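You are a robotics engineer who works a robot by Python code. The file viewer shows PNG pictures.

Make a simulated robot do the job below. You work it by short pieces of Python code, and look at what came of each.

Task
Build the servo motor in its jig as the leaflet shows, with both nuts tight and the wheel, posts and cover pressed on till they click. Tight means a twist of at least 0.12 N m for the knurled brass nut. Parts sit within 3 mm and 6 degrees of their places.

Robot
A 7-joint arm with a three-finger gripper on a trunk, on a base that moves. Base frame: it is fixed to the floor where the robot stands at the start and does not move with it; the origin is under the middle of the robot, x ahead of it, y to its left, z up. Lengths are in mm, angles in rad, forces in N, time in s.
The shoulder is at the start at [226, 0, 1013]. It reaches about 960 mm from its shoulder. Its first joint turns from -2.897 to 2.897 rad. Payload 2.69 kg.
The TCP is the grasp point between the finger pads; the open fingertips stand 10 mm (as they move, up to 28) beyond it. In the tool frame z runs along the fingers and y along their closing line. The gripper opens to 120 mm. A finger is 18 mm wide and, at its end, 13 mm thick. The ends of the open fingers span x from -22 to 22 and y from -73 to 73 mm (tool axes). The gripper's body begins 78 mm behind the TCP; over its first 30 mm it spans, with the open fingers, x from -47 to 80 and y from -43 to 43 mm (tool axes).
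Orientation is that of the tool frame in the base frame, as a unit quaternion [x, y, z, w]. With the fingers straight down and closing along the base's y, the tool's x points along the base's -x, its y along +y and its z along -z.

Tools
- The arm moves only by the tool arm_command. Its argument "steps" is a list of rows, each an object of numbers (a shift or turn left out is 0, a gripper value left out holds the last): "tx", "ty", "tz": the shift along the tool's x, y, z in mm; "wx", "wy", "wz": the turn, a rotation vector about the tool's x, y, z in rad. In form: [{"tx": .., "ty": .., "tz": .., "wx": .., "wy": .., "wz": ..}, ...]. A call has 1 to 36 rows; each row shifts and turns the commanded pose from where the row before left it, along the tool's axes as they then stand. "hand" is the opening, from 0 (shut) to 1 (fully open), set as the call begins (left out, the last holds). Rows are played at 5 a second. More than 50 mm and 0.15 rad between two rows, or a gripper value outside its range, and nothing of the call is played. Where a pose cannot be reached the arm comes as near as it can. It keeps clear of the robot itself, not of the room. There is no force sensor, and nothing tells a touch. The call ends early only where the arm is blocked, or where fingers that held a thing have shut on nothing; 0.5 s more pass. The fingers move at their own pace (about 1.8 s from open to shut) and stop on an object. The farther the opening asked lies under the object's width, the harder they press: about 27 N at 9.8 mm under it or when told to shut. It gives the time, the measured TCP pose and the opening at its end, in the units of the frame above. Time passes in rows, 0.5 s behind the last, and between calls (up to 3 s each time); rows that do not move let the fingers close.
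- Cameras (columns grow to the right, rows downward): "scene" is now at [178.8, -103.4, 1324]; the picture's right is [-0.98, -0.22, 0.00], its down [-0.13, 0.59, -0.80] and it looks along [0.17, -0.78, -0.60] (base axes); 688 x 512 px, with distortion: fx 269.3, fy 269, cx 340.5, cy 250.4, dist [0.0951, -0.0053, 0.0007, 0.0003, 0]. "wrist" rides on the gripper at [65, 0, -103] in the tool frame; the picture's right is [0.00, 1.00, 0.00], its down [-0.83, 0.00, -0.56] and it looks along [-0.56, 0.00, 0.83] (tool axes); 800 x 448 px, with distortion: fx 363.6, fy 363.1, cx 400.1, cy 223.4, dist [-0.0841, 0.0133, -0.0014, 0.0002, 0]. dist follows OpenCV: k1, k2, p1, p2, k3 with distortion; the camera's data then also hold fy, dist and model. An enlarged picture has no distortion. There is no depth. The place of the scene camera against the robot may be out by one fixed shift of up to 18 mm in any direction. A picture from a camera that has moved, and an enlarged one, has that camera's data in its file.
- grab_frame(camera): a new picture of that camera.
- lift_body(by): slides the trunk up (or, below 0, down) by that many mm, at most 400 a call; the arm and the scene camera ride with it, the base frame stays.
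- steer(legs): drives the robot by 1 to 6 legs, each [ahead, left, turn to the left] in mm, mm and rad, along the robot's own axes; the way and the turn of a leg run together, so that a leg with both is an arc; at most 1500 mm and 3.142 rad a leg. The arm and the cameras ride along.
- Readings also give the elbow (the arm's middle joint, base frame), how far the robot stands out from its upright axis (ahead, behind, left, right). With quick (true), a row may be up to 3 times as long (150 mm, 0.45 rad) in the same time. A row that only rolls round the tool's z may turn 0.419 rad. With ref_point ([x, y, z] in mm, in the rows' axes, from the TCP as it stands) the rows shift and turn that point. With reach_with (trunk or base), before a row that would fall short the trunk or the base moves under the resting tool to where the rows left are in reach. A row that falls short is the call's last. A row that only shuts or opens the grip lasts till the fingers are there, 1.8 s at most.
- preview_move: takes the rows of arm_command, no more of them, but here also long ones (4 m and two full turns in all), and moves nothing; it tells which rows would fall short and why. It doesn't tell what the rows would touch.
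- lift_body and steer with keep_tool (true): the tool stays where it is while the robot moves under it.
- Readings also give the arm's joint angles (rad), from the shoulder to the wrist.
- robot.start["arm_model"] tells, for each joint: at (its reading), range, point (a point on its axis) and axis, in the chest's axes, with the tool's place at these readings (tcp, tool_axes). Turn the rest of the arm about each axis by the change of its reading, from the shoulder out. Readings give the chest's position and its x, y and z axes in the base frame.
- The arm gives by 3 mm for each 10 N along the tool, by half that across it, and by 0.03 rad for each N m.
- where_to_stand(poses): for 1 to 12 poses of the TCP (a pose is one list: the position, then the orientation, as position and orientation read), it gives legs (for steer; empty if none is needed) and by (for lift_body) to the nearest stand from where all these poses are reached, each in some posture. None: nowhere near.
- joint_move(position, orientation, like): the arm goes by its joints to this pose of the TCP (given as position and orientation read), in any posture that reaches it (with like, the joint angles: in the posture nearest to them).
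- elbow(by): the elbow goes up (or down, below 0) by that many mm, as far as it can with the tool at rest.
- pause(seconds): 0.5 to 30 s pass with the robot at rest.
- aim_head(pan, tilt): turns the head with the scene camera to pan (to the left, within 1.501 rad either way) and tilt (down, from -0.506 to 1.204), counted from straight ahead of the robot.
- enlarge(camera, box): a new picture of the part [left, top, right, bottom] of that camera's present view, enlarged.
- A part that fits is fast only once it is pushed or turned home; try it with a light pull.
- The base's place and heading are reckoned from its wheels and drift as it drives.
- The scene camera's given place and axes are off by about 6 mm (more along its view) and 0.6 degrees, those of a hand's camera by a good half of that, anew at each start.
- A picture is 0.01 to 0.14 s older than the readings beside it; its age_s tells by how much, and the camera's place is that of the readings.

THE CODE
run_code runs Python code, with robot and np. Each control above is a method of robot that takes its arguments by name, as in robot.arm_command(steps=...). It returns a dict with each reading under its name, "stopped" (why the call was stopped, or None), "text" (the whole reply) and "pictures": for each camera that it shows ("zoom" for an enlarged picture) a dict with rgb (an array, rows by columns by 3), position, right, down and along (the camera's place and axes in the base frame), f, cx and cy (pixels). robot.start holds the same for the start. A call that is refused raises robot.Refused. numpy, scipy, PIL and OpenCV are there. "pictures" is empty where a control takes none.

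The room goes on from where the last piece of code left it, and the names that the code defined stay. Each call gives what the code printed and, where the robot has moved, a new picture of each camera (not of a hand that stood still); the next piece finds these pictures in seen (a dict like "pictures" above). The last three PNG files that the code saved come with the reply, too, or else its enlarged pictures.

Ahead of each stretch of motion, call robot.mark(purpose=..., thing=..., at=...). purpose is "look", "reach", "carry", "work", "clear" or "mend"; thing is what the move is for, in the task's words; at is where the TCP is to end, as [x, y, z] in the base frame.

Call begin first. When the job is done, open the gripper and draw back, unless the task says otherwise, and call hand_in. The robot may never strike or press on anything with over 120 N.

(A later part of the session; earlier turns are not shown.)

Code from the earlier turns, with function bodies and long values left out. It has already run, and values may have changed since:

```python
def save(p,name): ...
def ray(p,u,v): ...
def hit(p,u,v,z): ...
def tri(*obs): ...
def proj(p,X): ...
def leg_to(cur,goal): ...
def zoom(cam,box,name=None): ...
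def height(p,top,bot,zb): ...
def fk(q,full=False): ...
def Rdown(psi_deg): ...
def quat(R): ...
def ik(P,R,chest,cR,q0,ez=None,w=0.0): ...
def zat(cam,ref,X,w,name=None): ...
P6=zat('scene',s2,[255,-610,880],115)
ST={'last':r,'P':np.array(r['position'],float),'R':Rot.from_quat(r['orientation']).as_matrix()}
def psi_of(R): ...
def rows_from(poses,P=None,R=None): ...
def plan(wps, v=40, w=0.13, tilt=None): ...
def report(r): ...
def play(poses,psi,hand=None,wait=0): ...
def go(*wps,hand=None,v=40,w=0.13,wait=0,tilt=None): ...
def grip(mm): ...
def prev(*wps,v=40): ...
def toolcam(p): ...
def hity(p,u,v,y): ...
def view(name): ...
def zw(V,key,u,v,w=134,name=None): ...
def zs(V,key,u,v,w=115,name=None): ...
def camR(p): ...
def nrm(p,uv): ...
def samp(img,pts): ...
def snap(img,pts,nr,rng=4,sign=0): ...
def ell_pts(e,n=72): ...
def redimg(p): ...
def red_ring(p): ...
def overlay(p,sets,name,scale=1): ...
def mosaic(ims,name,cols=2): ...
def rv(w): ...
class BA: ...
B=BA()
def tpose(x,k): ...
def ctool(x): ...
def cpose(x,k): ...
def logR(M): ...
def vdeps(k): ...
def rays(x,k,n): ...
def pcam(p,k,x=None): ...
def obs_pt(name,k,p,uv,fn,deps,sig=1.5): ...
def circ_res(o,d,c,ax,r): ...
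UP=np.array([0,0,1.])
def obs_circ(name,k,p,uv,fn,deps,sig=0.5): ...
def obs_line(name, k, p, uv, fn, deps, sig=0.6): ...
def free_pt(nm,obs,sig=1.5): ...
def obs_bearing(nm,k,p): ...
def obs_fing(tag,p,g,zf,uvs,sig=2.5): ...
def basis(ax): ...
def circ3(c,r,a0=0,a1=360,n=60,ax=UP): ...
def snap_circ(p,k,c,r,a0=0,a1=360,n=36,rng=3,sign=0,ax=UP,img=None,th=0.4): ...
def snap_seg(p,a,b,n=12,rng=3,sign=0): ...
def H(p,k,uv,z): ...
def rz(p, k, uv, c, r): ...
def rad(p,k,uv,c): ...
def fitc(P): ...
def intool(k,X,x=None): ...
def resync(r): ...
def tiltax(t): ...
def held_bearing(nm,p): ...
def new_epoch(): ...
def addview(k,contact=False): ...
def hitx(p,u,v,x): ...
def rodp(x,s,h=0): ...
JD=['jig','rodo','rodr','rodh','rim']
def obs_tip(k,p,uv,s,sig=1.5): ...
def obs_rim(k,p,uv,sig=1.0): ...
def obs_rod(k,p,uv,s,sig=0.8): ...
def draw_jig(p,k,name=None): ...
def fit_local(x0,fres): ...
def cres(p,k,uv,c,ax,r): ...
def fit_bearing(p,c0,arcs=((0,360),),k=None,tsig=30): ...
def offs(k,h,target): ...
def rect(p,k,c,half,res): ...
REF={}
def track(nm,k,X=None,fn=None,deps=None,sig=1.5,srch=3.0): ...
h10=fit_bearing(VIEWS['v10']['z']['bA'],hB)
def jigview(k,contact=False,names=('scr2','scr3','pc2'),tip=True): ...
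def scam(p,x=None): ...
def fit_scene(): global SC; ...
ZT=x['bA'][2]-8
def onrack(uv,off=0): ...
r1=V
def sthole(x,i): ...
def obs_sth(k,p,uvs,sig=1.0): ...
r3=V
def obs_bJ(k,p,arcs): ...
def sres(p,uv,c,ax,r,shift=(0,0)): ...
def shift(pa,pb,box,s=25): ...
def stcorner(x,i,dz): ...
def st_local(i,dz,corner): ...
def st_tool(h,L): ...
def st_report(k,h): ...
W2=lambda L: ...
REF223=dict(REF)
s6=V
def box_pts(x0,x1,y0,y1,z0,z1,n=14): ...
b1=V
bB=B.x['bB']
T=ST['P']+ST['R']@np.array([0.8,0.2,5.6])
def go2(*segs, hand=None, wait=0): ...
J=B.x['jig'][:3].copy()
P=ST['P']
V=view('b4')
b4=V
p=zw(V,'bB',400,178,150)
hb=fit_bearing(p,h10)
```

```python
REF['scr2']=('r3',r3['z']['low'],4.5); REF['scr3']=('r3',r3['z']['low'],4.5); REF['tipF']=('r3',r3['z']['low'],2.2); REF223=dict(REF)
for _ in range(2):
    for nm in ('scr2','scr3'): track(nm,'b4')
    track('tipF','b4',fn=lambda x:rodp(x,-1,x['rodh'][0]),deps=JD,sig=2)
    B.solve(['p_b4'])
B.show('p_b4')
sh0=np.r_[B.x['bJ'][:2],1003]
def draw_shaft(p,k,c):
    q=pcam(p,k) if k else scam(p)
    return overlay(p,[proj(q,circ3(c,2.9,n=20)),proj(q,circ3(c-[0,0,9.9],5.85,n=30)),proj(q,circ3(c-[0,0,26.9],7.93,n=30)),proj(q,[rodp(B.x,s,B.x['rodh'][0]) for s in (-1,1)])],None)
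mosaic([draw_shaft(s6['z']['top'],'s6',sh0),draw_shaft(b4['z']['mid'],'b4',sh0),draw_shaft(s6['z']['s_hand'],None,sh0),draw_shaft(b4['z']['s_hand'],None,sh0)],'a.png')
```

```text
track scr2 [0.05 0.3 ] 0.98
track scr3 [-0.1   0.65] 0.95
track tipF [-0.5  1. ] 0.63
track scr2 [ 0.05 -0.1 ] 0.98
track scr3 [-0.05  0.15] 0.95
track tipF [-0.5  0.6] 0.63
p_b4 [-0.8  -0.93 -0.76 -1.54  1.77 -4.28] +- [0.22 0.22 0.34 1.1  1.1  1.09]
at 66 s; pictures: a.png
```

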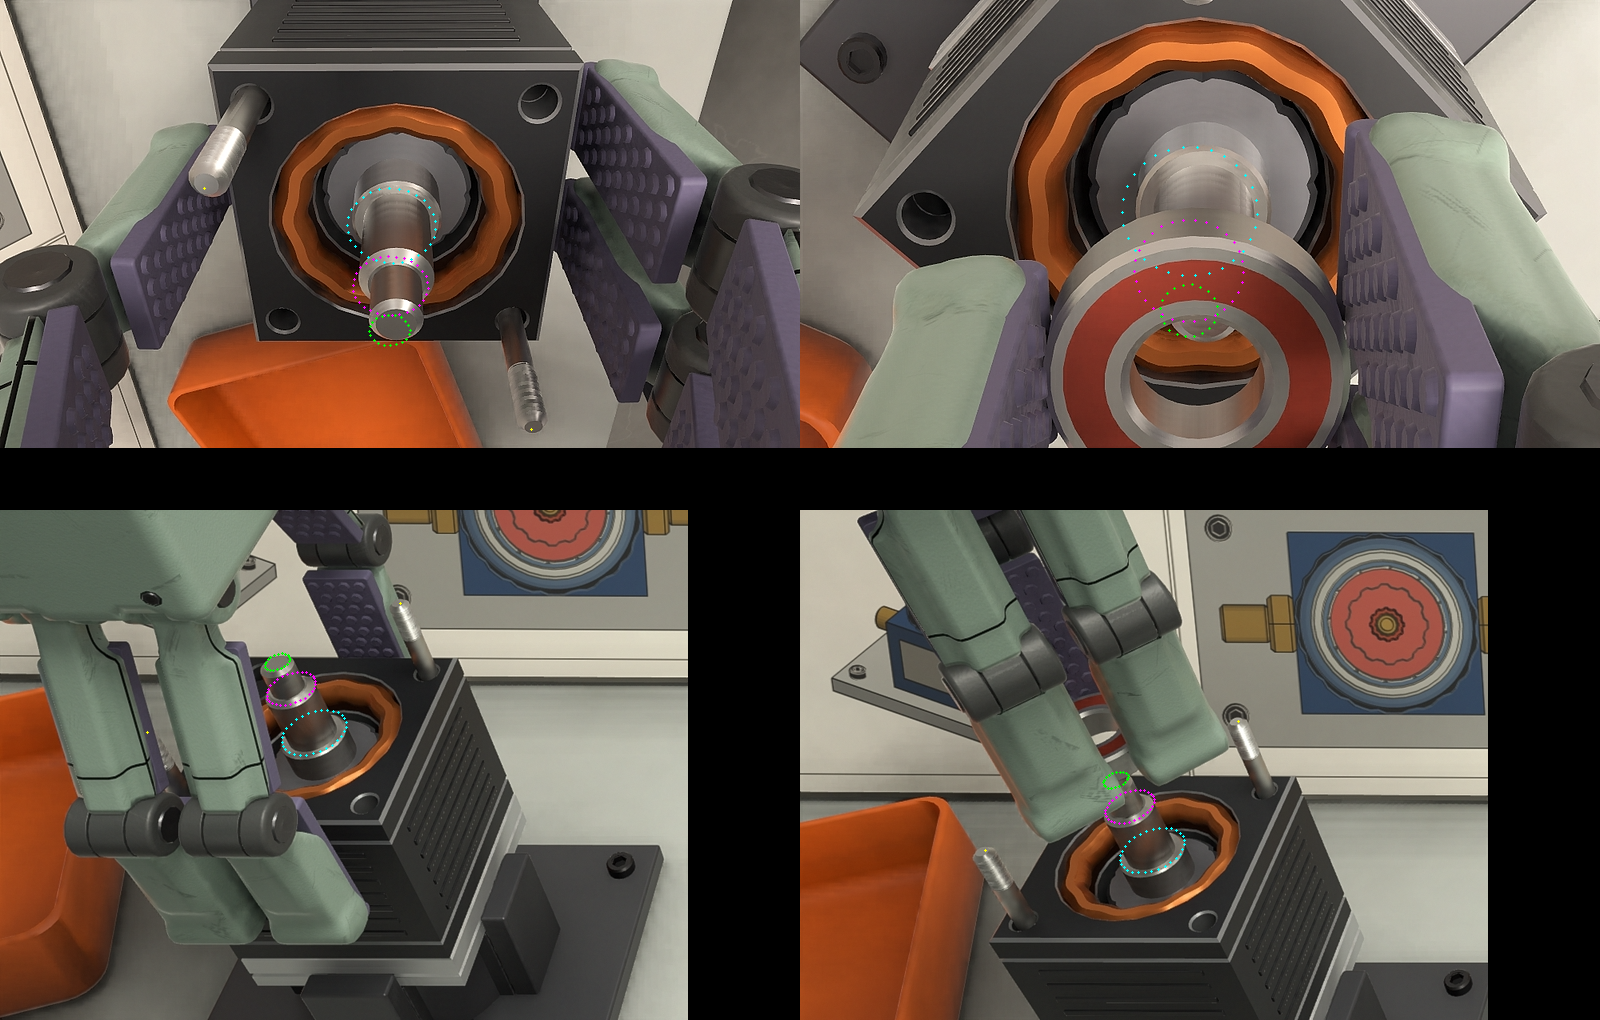

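```python
obs_tip('s6',s6['z']['top'],(205,185.5),-1); obs_tip('s6',s6['z']['top'],(533,427),1)
obs_tip('b4',b4['z']['top'],(399,151),-1,1.0)
B.par('shaft',sh0+[-.6,.9,0]); B.par('shr',[3.93,5.85,7.93],[.05,.05,.05])
free_pt('shaft',[('s6',s6['z']['top'],(396.5,324))],1.0)
def shaft_at(x,dz): 
    a=x['shaft']-(x['bJ']-[0,0,4]); a=a/np.linalg.norm(a); return x['shaft']-a*dz
obs_circ('shtip@b4','b4',b4['z']['mid'],[(374,325),(386,337),(404,342),(422,337),(434,326)],lambda x:(shaft_at(x,1.0),UP,x['shr'][0]),['shaft','bJ','shr'],1.5)
obs_circ('shcol@b4','b4',b4['z']['mid'],[(336.5,205),(347,174),(372,153),(403,146),(436,154),(461,176),(470,205)],lambda x:(shaft_at(x,26.9),UP,x['shr'][2]),['shaft','bJ','shr'],1.5)
B.add('shz',['shaft'],lambda x:[(x['shaft'][2]-1002.8)/0.5])
B.solve(); B.show('shaft','p_b4','p_s6','jig'); B.res('@b4'); B.res('@s6')
d=offs('b4',hb[:3]+[0,0,8],B.x['shaft']); print(d)
Tn=ST['P']+d; Tn[:2]+=0.5*(B.x['p_b4'][:2]-[0.1,-0.5]); Tn[2]+=-5.5+0.6; print(Tn)
r=go([Tn[0],Tn[1],Tn[2]+7,223.1],[*Tn,223.1],v=5,wait=1)
V=jigview('b5',names=('scr2','scr3'),tip=False); b5=V
p=zw(V,'bB',400,178,150); hb2=fit_bearing(p,hb); zw(V,'top',400,130,400); zw(V,'mid',400,150,200); zs(V,'hand',190,270,115,'c.png')
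print(offs('b5',hb[:3]+[0,0,8],shaft_at(B.x,9)))
mosaic([draw_shaft(p,'b5',B.x['shaft']),draw_shaft(V['z']['mid'],'b5',B.x['shaft'])],'a.png',1)
```

```text
shaft [ 627.16 -668.03 1003.  ] +- [0.33 0.25 0.35]
p_b4 [-0.43 -1.33 -0.71 -0.09  3.04 -3.73] +- [0.22 0.21 0.35 0.99 0.99 1.12]
p_s6 [ 0.3   0.7  -1.02  0.6  -2.34 -1.36] +- [0.21 0.22 0.25 0.98 1.08 1.14]
jig [ 628.11 -668.81  916.03   -2.18] +- [0.25 0.21 0.31 0.08]
{'scr2@b4': 1.27, 'scr3@b4': 0.47, 'tip-1@b4': 1.26, 'shtip@b4': 1.08, 'shcol@b4': 0.86}
{'scr1@s6': 0.62, 'scr2@s6': 0.43, 'tip-1@s6': 0.46, 'tip1@s6': 0.74, 'shaft@s6': 0.2}
[-0.01  1.47 -9.9 ]
[ 627.82 -667.32 1025.2 ]
t 67.0 cmd [ 627.82 -667.32 1025.2 ] 223.1 | meas-cmd [-1.22 -0.08 -2.  ] mrad [-1.81  3.7  -4.97] | grip 27.3 stopped None
   q [-1.672, 1.89, 1.094, 1.96, 1.073, 1.852, 0.332] elbow [761.1, -351.5, 1139.9] chest [430.3, -237.0, 1013.0]
    ["joints allow a turn about the tool's z of: [2.618, -0.349]"]
track scr2 [-0.35 -0.15] 0.98
track scr3 [-0.5   0.25] 0.96
track scr2 [ 0.   -0.15] 0.98
track scr3 [-0.05  0.15] 0.96
p_b5 [-0.28 -0.19 -1.22 -1.11  3.01 -5.01] +- [0.25 0.25 0.36 1.16 1.16 1.12]
bearing [ 0.04  0.44 18.39 -1.88 -0.65] [0.1  0.01 0.19 5.18 5.18] 0.09109318131446698
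[ 0.15 -0.79 -3.6 ]
at 67 s; pictures: scene, wrist, c.png, a.png
```

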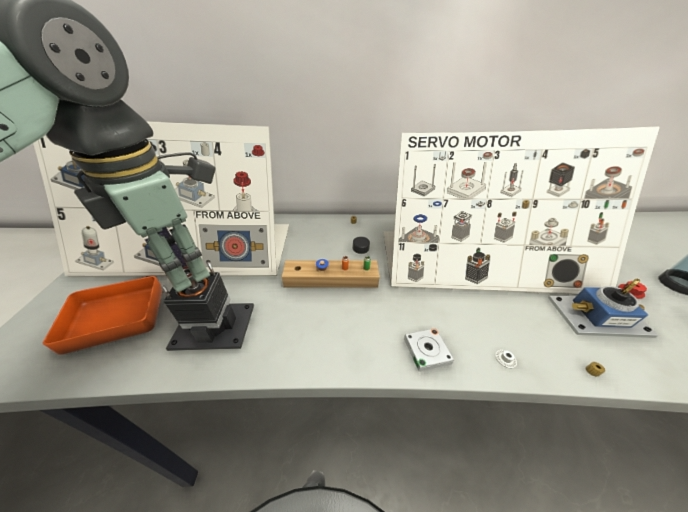

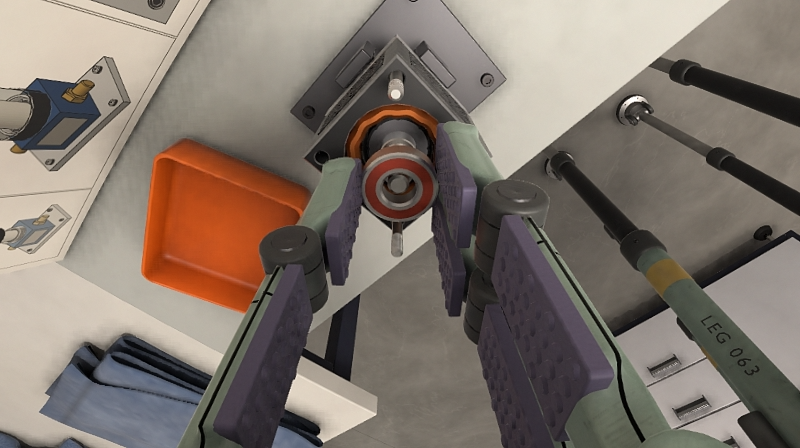

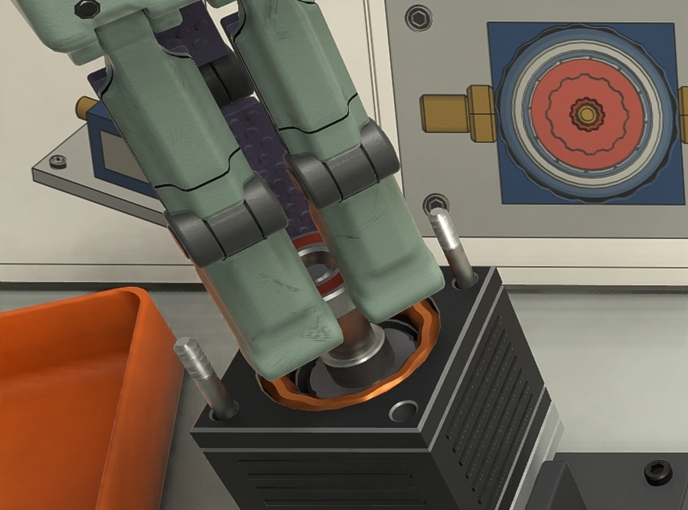

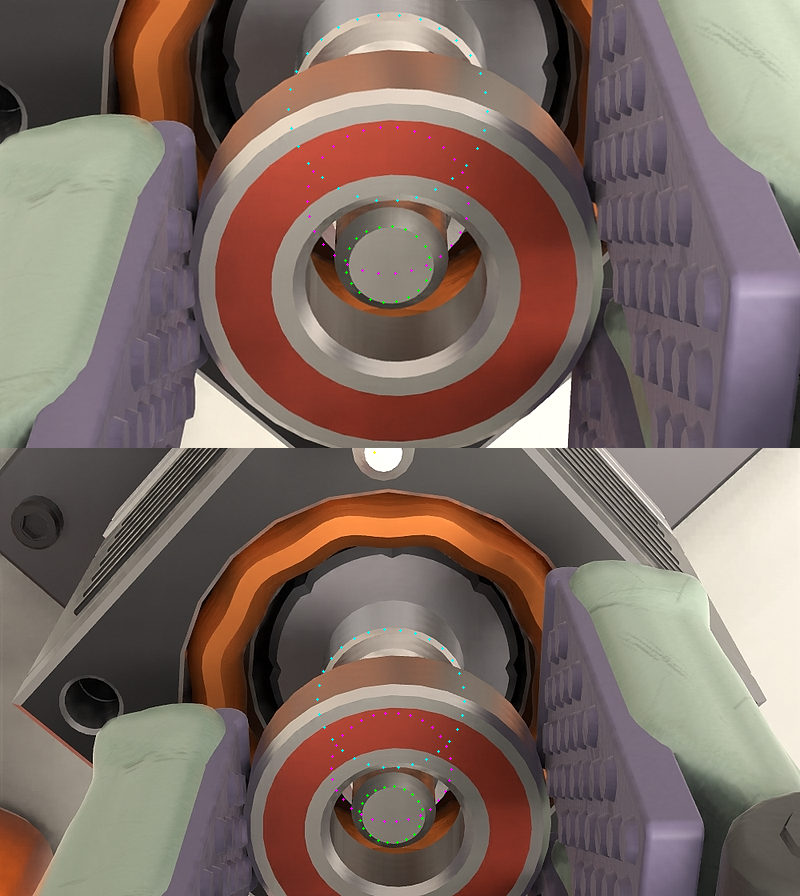

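```python
P=ST['P']+[0.05,-0.6,0]
r=go([P[0],P[1],1023,223.1],[P[0],P[1],1017,223.1],v=2.5)
V=view('b6'); p=zw(V,'bB',400,178,150); hb2=fit_bearing(p,hb,((40,140),(220,320)))
if abs(hb2[2]-hb[2])<0.6 and r['position'][2]-ST['P'][2]<0.8:
    r=go([P[0],P[1],1005.2,223.1],v=4,wait=1)
    V=jigview('b7',names=('scr2','scr3'),tip=False); p=zw(V,'bB',400,178,150); hb2=fit_bearing(p,hb,((40,130),(230,320))); print(offs('b7',hb[:3]+[0,0,8],shaft_at(B.x,26.1)))
zw(V,'mid',400,170,260,'a.png'); zs(V,'hand',190,280,115,'b.png')
```

```text
t 68.3 cmd [ 627.87 -667.92 1017.  ] 223.1 | meas-cmd [-0.57 -0.48 -2.4 ] mrad [-1.81  3.7  -4.97] | grip 27.3 stopped None
   q [-1.674, 1.878, 1.108, 1.974, 1.086, 1.841, 0.328] elbow [764.2, -349.7, 1137.9] chest [430.3, -237.0, 1013.0]
    ["joints allow a turn about the tool's z of: [2.618, -0.349]"]
bearing [ 0.06  0.44 18.36 -2.34 -1.01] [0.06 0.01 0.12 6.57 3.47] 0.18187677177029987
t 69.4 cmd [ 627.87 -667.92 1005.2 ] 223.1 | meas-cmd [-0.07  1.22 -2.6 ] mrad [ 0.05  4.43 -4.97] | grip 27.3 stopped None
   q [-1.677, 1.862, 1.124, 1.995, 1.103, 1.826, 0.326] elbow [763.0, -352.3, 1131.7] chest [430.3, -237.0, 1013.0]
    ["joints allow a turn about the tool's z of: [2.618, -0.524]"]
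track scr2 [0.15 0.05] 0.97
track scr3 [-0.05  0.35] 0.93
track scr2 [ 0.05 -0.1 ] 0.97
track scr3 [-0.05  0.1 ] 0.92
p_b7 [-0.05  0.21 -1.11 -0.71  2.45 -6.32] +- [0.24 0.24 0.34 1.18 1.18 1.1 ]
bearing [ 0.06  0.44 18.36 -1.63 -1.1 ] [0.06 0.01 0.12 7.65 3.6 ] 0.16601993379902796
[-0.01 -0.74 -0.81]
at 69 s; pictures: scene, wrist, a.png, b.png
```

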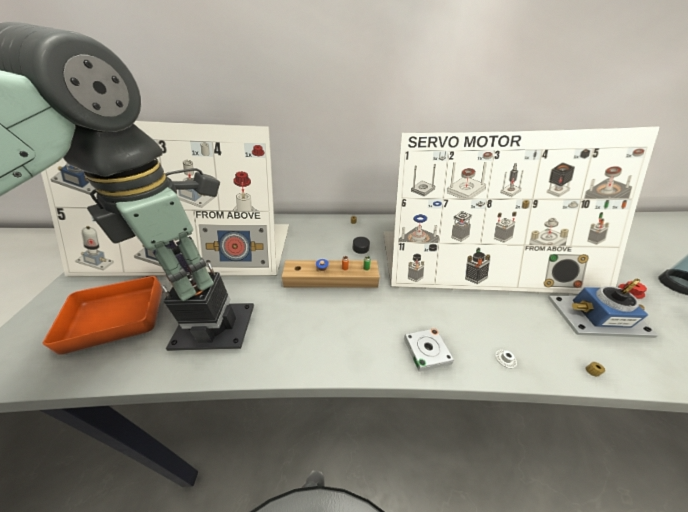

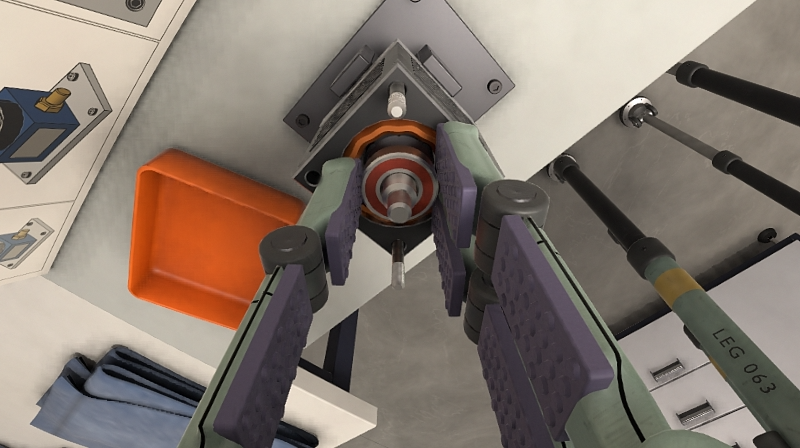

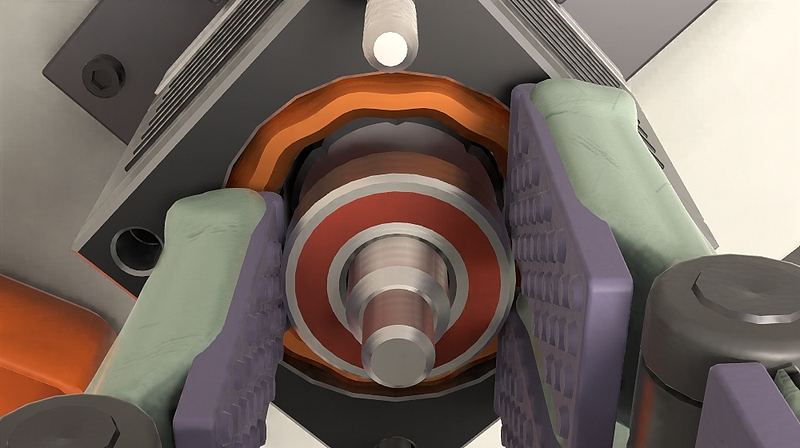

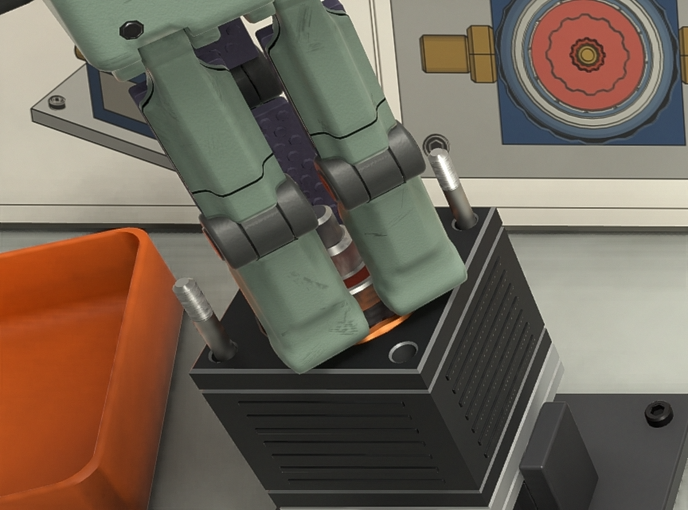

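```python
robot.mark(purpose="clear", thing="second bearing", at=[628,-668,1045])
r=grip(40)
V=jigview('b8',names=('scr2','scr3'),tip=False); p=zw(V,'bB',400,178,150,'a.png'); b2pose=fit_bearing(p,[*B.x['shaft'][:2],984.8],((120,320),),k='b8'); zs(V,'hand',190,280,115,'b.png')
w=B.x['wash']; p=r1['z']['washer']
print('outer',[np.linalg.norm(H(p,'r1',uv,w[2]-0.4)[:2]-w[:2]) for uv in [(244,245),(546,215),(380,396),(415,67)]],'inner',[np.linalg.norm(H(p,'r1',uv,w[2]-0.4)[:2]-w[:2]) for uv in [(323,245),(470,230),(385,319),(405,156)]])
p=b1['z']['washer']; print('z',rz(p,'b1',(245,255),w,13),rz(p,'b1',(254,258),w,13),'pedestal',rz(p,'b1',(239,200),w,9))
```

```text
t 70.2 cmd [ 627.87 -667.92 1005.2 ] 223.1 | meas-cmd [ 0.03  1.22 -2.6 ] mrad [0.06 4.44 1.34] | grip 40.5 stopped None
   q [-1.679, 1.864, 1.126, 1.995, 1.103, 1.824, 0.318] elbow [767.6, -348.9, 1130.4] chest [430.3, -237.0, 1013.0]
    ["joints allow a turn about the tool's z of: [2.618, -0.524]"]
track scr2 [-0.1 -0.2] 0.97
track scr3 [-0.5  0. ] 0.92
track scr2 [ 0.05 -0.05] 0.97
track scr3 [-0.15  0.05] 0.92
p_b8 [-0.07  0.26 -1.27 -0.34  2.16  1.07] +- [0.24 0.24 0.34 1.18 1.17 1.1 ]
bearing [ 626.89 -667.89  983.88   -2.12   -3.17] [ 0.06  0.06  0.18 10.54  9.26] 0.17400147596094118
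outer [np.float64(13.491977161734843), np.float64(13.324091022014564), np.float64(13.47910195080882), np.float64(13.235687603057874)] inner [np.float64(6.439597161825432), np.float64(6.626210302993106), np.float64(6.820974984725242), np.float64(6.4407379882465845)]
z [907.53, 880.47] [909.66, 881.65] pedestal [895.99, 873.79]
at 70 s; pictures: scene, wrist, a.png, b.png
```

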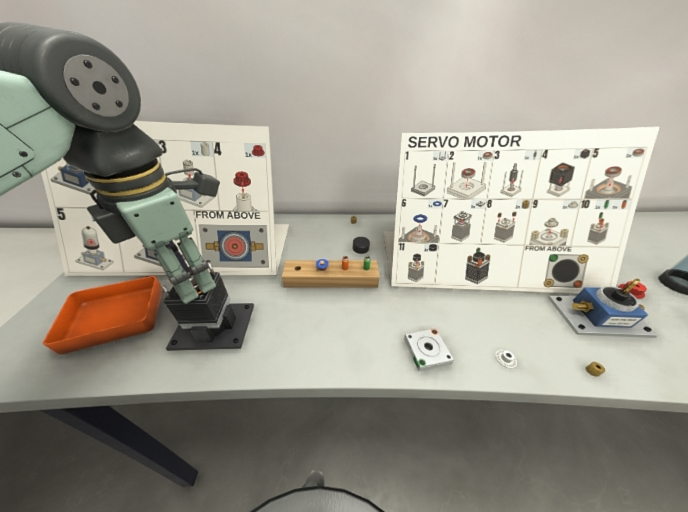

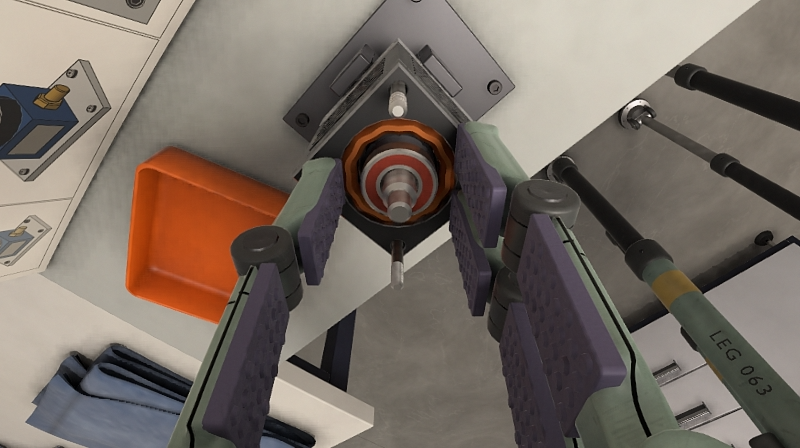

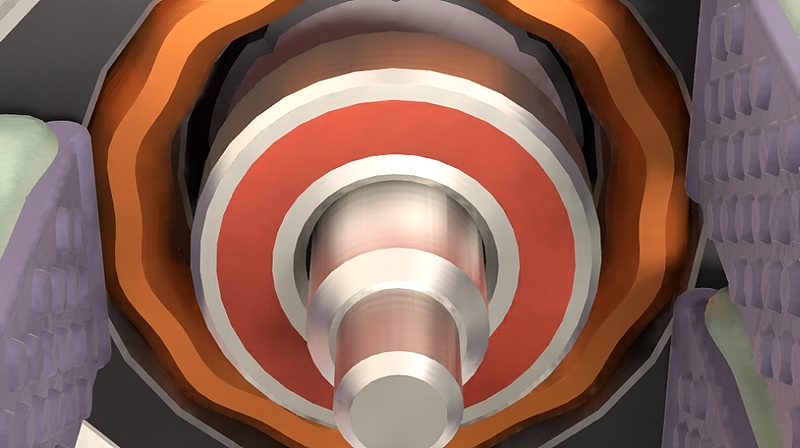

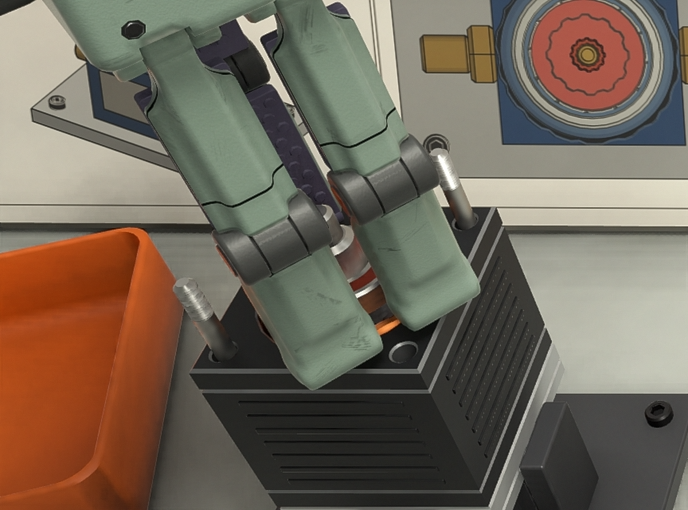

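```python
robot.mark(purpose="reach", thing="blue washer", at=[float(w[0]),float(w[1]),928.6])
P=ST['P']; T=np.r_[w[:2],936]-[-1.2,-0.3,-1.5]
r=go([P[0],P[1],1030,223],[615,-677,1048,222],[500,-745,1025,212],[T[0]+3,T[1]+1,970,205.5],[*T,205],v=35,wait=1)
V=view('w1'); w1=V; addview('w1'); B.solve(['p_w1']); p=zw(V,'washer',400,172,150,'a.png')
def blueimg(p):
    a=p['rgb'].astype(float); return a[...,2]-a[...,0]
print(intool('w1',w))
overlay(p,[proj(pcam(p,'w1'),circ3(w,13.0)),proj(pcam(p,'w1'),circ3(w,6.95)),proj(pcam(p,'w1'),[B.x['peg']])],'a.png')
```

```text
t 72.8 cmd [ 433.12 -775.93  937.5 ] 205.0 | meas-cmd [-0.82  1.43 -1.8 ] mrad [ 0.18  0.47 -1.16] | grip 40.5 stopped None
   q [-1.107, 1.902, 1.37, 1.939, 1.187, 1.627, 0.206] elbow [700.0, -538.1, 1139.7] chest [430.2, -237.0, 1013.0]
    ["joints allow a turn about the tool's z of: [2.793, -3.316]"]
[ 1.34 -0.71 24.82]
at 73 s; pictures: scene, wrist, a.png
```

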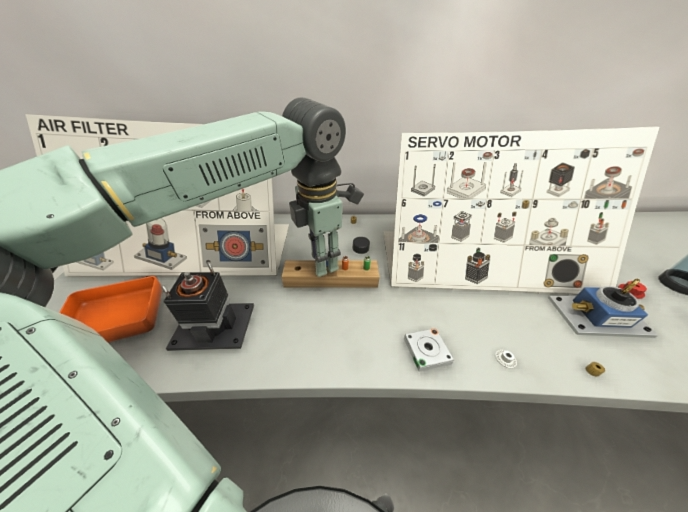

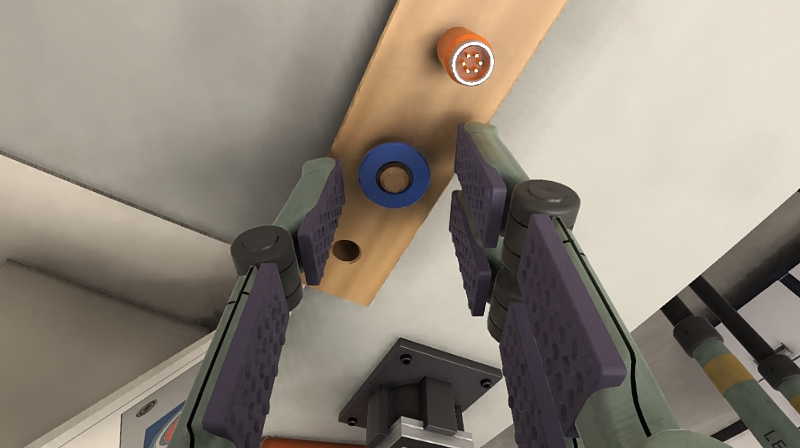

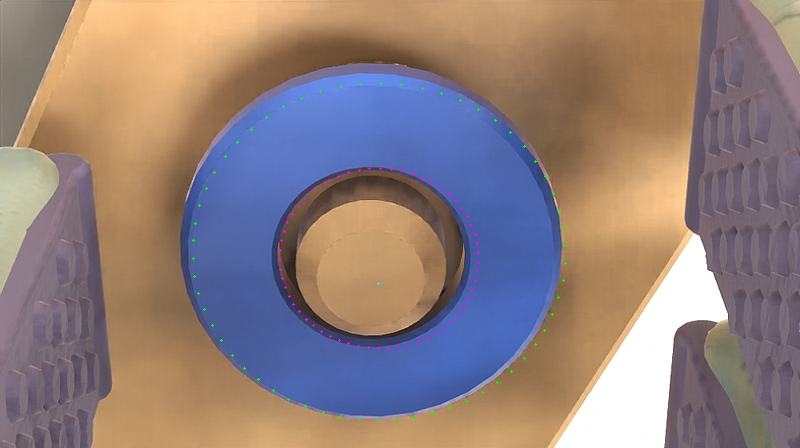

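```python
free_pt('peg',[('w1',p,(371,283))],2); free_pt('wash',[('w1',p,(371,258.5))],2); zw(V,'orange',466,57,134); B.solve(['p_w1']); d=intool('w1',B.x['wash']); print(d)
T=ST['P']+ST['R']@(d-[-0.1,0.4,17.5])
r=go([*T,205],v=6)
r=grip(21.5)
def fit_washer(p,c0,k=None,arcs=((0,360),),oarcs=((130,230),)):
    I=blueimg(p)
    Qi=np.concatenate([snap_circ(p,k,np.array(c0[:3])+[0,0,0],6.95,a,b,24,4) for a,b in arcs])
    Qo=np.concatenate([snap_circ(p,k,np.array(c0[:3]),13.0,a,b,14,4) for a,b in ((-60,60),)])
    return Qi,Qo
V=view('w2'); w2v=V; p=zw(V,'washer',400,182,150); q=pcam(p,None); hw=np.array([-0.1,0.4,17.5])
overlay(p,[proj(q,circ3(hw,13.0)),proj(q,circ3(hw,6.95))],'a.png')
```

```text
[ 1.42 -1.21 24.83]
t 73.8 cmd [ 432.4  -778.05  930.17] 205.0 | meas-cmd [-0.3  -0.25 -1.47] mrad [ 0.61 -1.48 -1.16] | grip 40.5 stopped None
   q [-1.1, 1.895, 1.386, 1.937, 1.201, 1.618, 0.206] elbow [699.7, -536.9, 1131.1] chest [430.3, -237.0, 1013.0]
    ["joints allow a turn about the tool's z of: [2.793, -3.316]"]
t 74.6 cmd [ 432.4  -778.05  930.17] 205.0 | meas-cmd [-0.4  -0.35 -1.47] mrad [ 0.61 -1.48 -1.16] | grip 25.6 stopped None
   q [-1.1, 1.895, 1.386, 1.937, 1.201, 1.616, 0.206] elbow [699.7, -536.9, 1131.1] chest [430.3, -237.0, 1013.0]
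    ["joints allow a turn about the tool's z of: [2.793, -3.316]"]
at 75 s; pictures: scene, wrist, a.png
```

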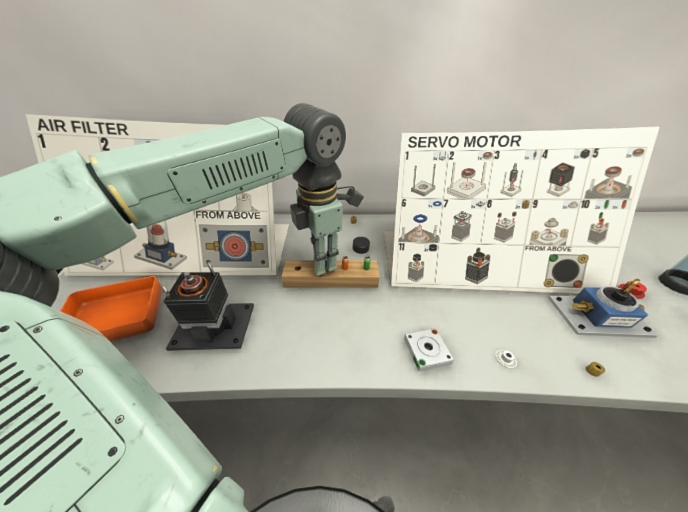

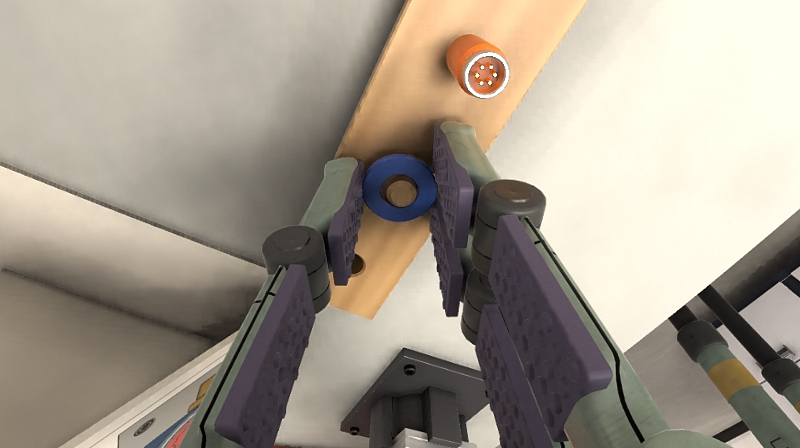

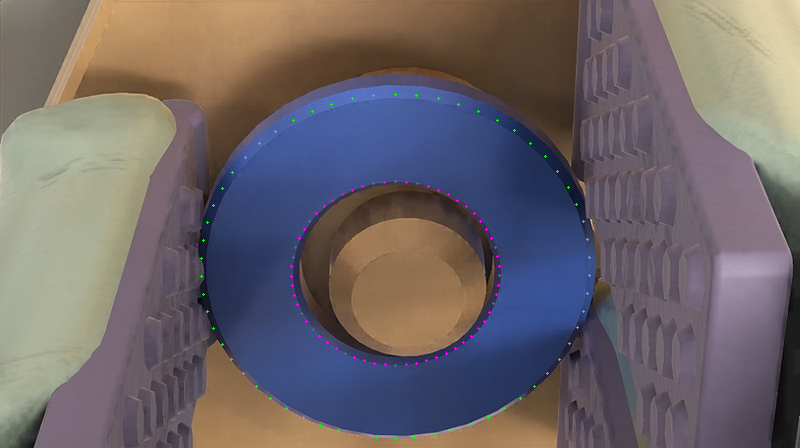

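```python
robot.mark(purpose="carry", thing="blue washer", at=[627.2,-668,1011])
P=ST['P']
r=go2(([[P[0],P[1],P[2]+10,205]],5),([[436,-775,975,206],[500,-745,1025,212],[605,-684,1050,222],[627.5,-667.8,1036,223]],23),([[627.5,-667.8,1019,223]],8),wait=1)
V=jigview('w3',names=('scr2','scr3'),tip=False); p=zw(V,'washer',400,182,150); print(offs('w3',hw+[0,0,2.2],shaft_at(B.x,9)))
q=pcam(p,None); p_=dict(p); p_['rgb']=draw_shaft(p,'w3',B.x['shaft']); overlay(p_,[[],[],[],proj(q,circ3(hw,13.0)),proj(q,circ3(hw,6.95))][3:],'a.png'); zs(V,'hand',190,280,115,'b.png')
```

```text
t 79.1 cmd [ 627.5 -667.8 1019. ] 223.0 | meas-cmd [ 0.2  0.7 -2. ] mrad [ 1.13 -3.74 -3.22] | grip 25.6 stopped None
   q [-1.674, 1.89, 1.107, 1.969, 1.079, 1.845, 0.328] elbow [762.1, -351.4, 1140.4] chest [430.8, -237.1, 1012.5]
    ["joints allow a turn about the tool's z of: [2.618, -0.349]"]
track scr2 [ 0.   -1.05] 0.98
track scr3 [-0.4 -0.8] 0.94
track scr2 [ 0.1 -0.1] 0.98
track scr3 [-0.1  0. ] 0.94
p_w3 [ 0.16  0.88 -1.01  3.57 -2.64 -1.68] +- [0.24 0.24 0.35 1.16 1.16 1.11]
[-0.3  -1.53 -4.33]
at 79 s; pictures: scene, wrist, a.png, b.png
```

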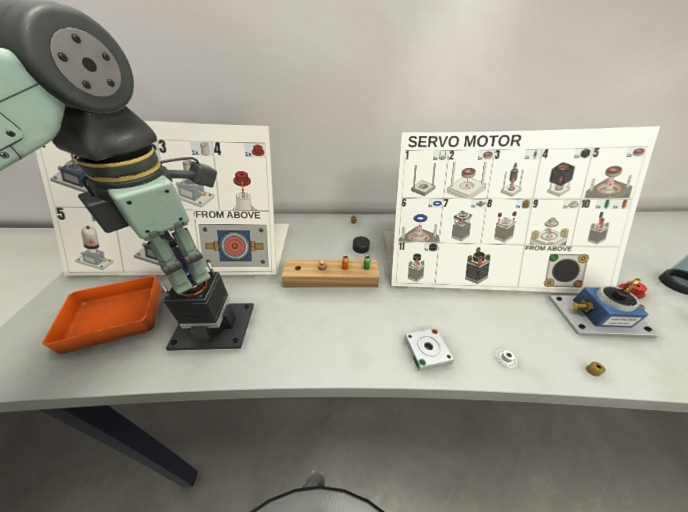

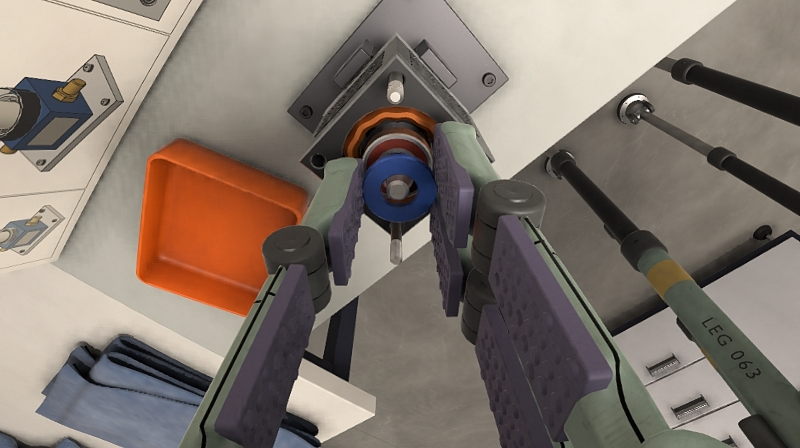

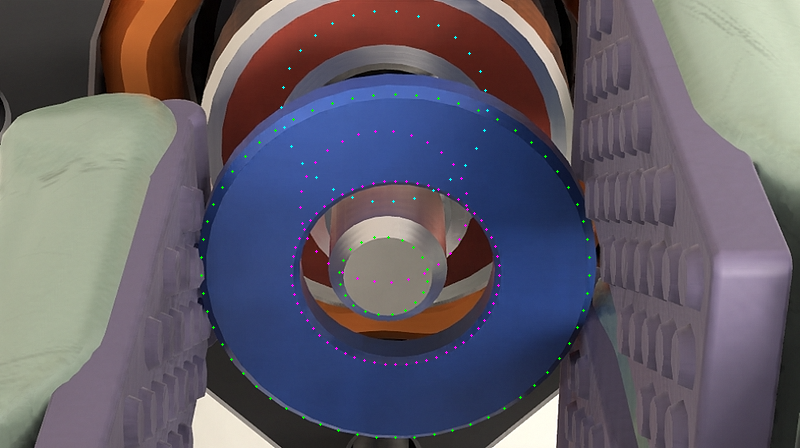

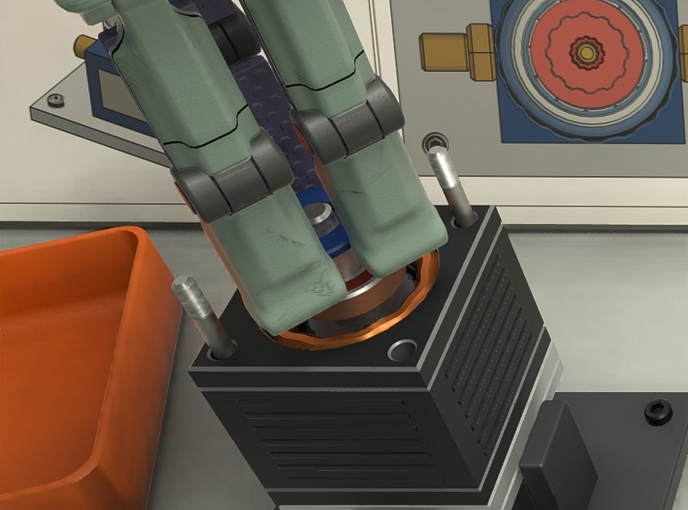

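```python
P=ST['P']+[-0.45,-1.2,0]; pw3=V['z']['washer']
r=go([P[0],P[1],1017,223],[P[0],P[1],1011.2,223],v=2.5,wait=1)
V=jigview('w4',names=('scr2','scr3'),tip=False); p=zw(V,'washer',400,182,150); d=offs('w4',hw+[0,0,2.2],shaft_at(B.x,9)); print(d)
sh=shift(pw3,p,(230,330,560,445)); print(sh); save(p,'a.png')
if d[2]>2.3 and np.abs(sh[0]).max()<5:
    robot.mark(purpose="clear", thing="blue washer", at=[627,-669,1045])
    r=grip(40)
    V=view('w5'); zw(V,'washer',400,182,150,'b.png')
zs(V,'hand',190,280,115,'c.png')
```

```text
t 80.4 cmd [ 627.05 -669.   1011.2 ] 223.0 | meas-cmd [-0.35 -0.2  -0.7 ] mrad [ 3.   -3.   -3.22] | grip 25.6 stopped None
   q [-1.67, 1.881, 1.122, 1.981, 1.091, 1.831, 0.321] elbow [763.0, -348.1, 1136.6] chest [430.8, -237.1, 1012.5]
    ["joints allow a turn about the tool's z of: [2.618, -0.349]"]
track scr2 [ 0.3 -0.5] 0.97
track scr3 [ 0.25 -0.7 ] 0.92
track scr2 [0.05 0.05] 0.97
track scr3 [-0.05 -0.1 ] 0.92
p_w4 [-0.5   0.21 -1.36  4.1  -1.74 -1.63] +- [0.24 0.24 0.34 1.17 1.16 1.1 ]
[0.86 0.32 3.82]
(array([25,  3]), -0.06)
at 80 s; pictures: scene, wrist, a.png, c.png
```

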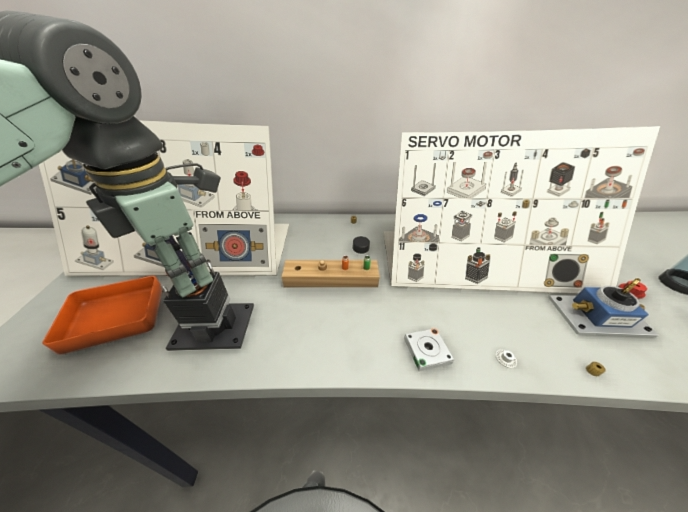

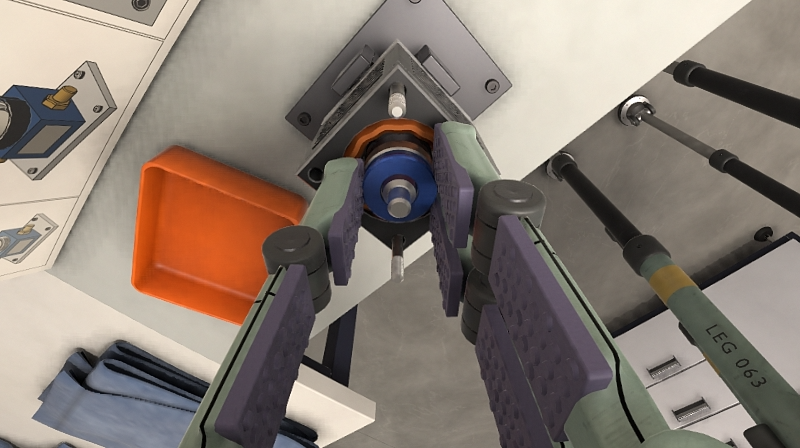

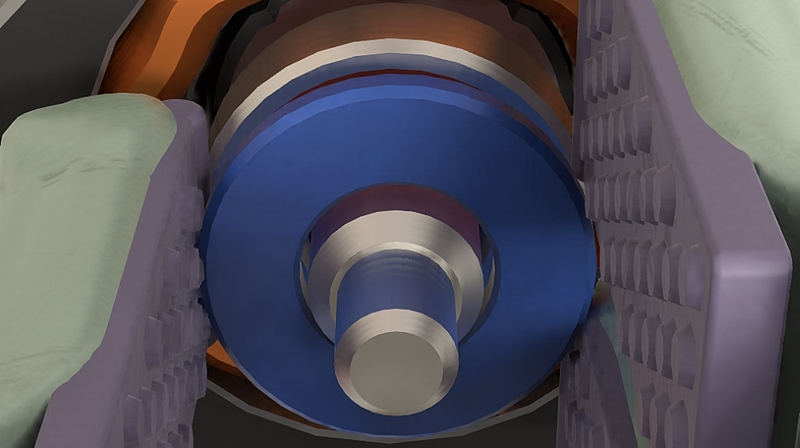

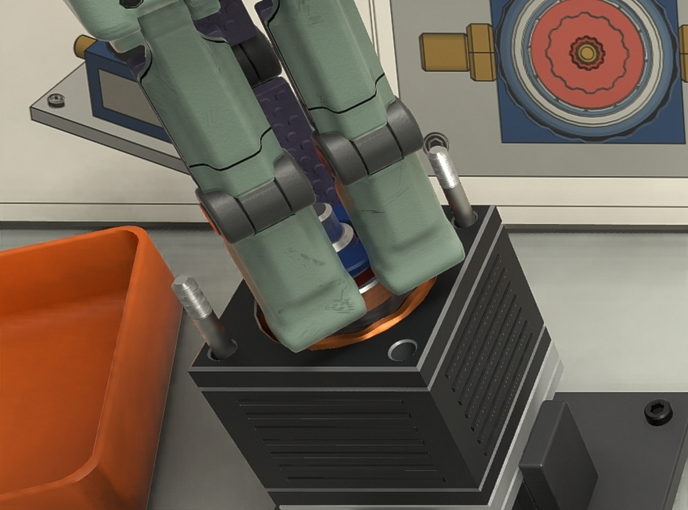

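```python
robot.mark(purpose="clear", thing="blue washer", at=[627,-669,1045])
r=grip(40)
V=jigview('w5',names=('scr2','scr3'),tip=False); w5=V; p=zw(V,'washer',400,182,150); q=pcam(p,'w5'); c=np.r_[B.x['shaft'][:2],986.2]
overlay(p,[proj(q,circ3(c,13.0)),proj(q,circ3(c,6.95))],'a.png'); zw(V,'top',400,170,400)
zs(V,'hand',190,280,115,'b.png'); pc_=zs(V,'cap',440,348,115,'c.png')
q=scam(P6); print(height(q,(283,391),(280,413),ZT),height(q,(487,343),(476,368),ZT))
for z in (876,):
    print([hit(q,*uv,z) for uv in [(232,209),(379,178),(458,324),(303,359)]])
```

```text
t 81.2 cmd [ 627.05 -669.   1011.2 ] 223.0 | meas-cmd [-0.45 -0.1  -0.6 ] mrad [ 3.   -3.   -3.22] | grip 39.7 stopped None
   q [-1.67, 1.88, 1.122, 1.981, 1.091, 1.831, 0.321] elbow [763.0, -348.1, 1136.6] chest [430.8, -237.1, 1012.5]
    ["joints allow a turn about the tool's z of: [2.618, -0.349]"]
track scr2 [ 0.3 -0.4] 0.97
track scr3 [ 0.2  -0.65] 0.92
track scr2 [0.05 0.05] 0.97
track scr3 [-0.05 -0.1 ] 0.92
p_w5 [-0.56  0.22 -1.28  3.91 -1.77 -1.71] +- [0.23 0.23 0.34 1.17 1.16 1.1 ]
(array([ 275.12, -571.49,  861.78]), array([ 276.3 , -572.3 ,  872.93])) (array([ 217.58, -581.9 ,  861.78]), array([ 218.08, -582.37,  875.11]))
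[array([ 278.38, -624.69,  876.  ]), array([ 232.72, -633.16,  876.  ]), array([ 224.55, -587.59,  876.  ]), array([ 269.65, -579.37,  876.  ])]
at 81 s; pictures: scene, wrist, a.png, b.png, c.png
```

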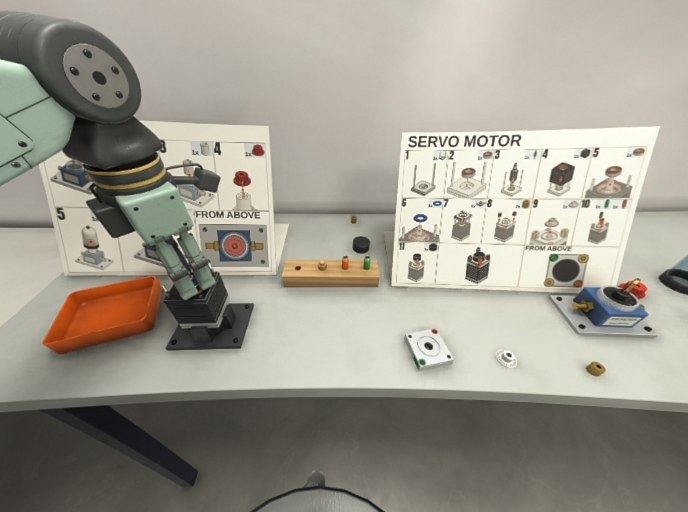

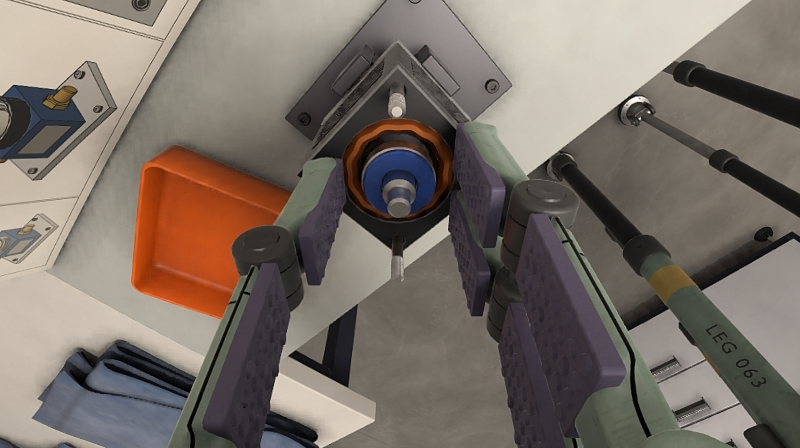

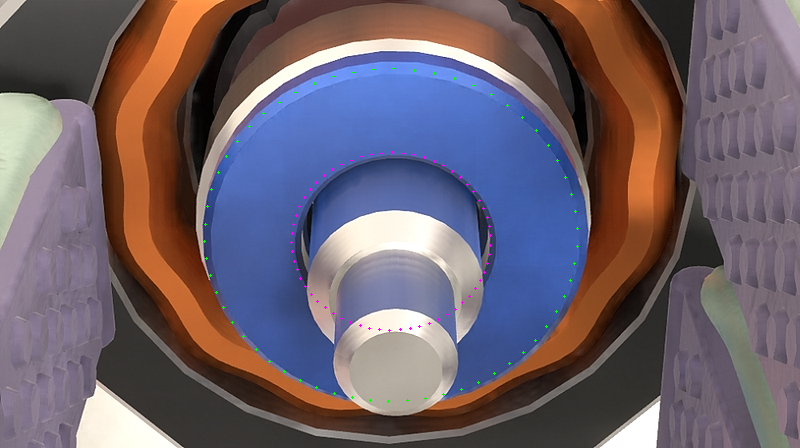

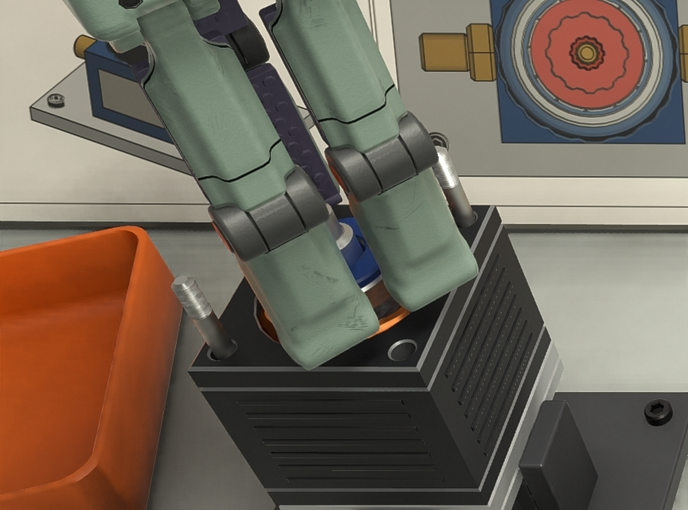

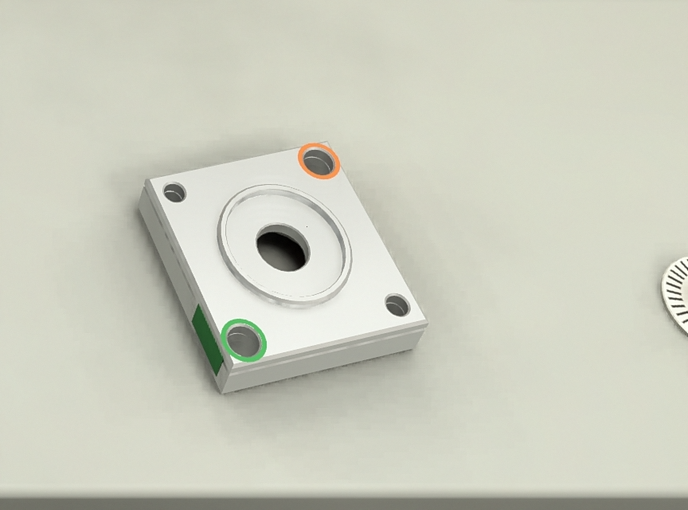

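```python
P=ST['P']
def prevl(*wps):
    poses,psi=plan(wps,v=120,w=0.4); r=robot.preview_move(steps=rows_from(poses)); print(len(poses),r['text'])
prevl([P[0],P[1],1045,223],[251,-606,960,280.5],[251,-606,889,280.5],[300,-615,1000,265],[628,-668,1050,177.7],[628,-668,1003,177.7])
prevl([P[0],P[1],1045,223],[251,-606,960,190.5],[251,-606,889,190.5],[300,-615,1000,175],[628,-668,1050,87.7],[628,-668,1003,87.7])
prevl([P[0],P[1],1030,223],[P[0],P[1],1030,400])
prevl([P[0],P[1],1030,223],[P[0],P[1],1030,80])
print(robot.preview_move(steps=[dict(tz=-20.)]+[dict(wz=-0.4)]*8)['text'])
```

```text
11 every row is in reach
11 every row is in reach
9 every row is in reach
8 every row is in reach
every row is in reach
at 81 s; pictures: scene, wrist
```

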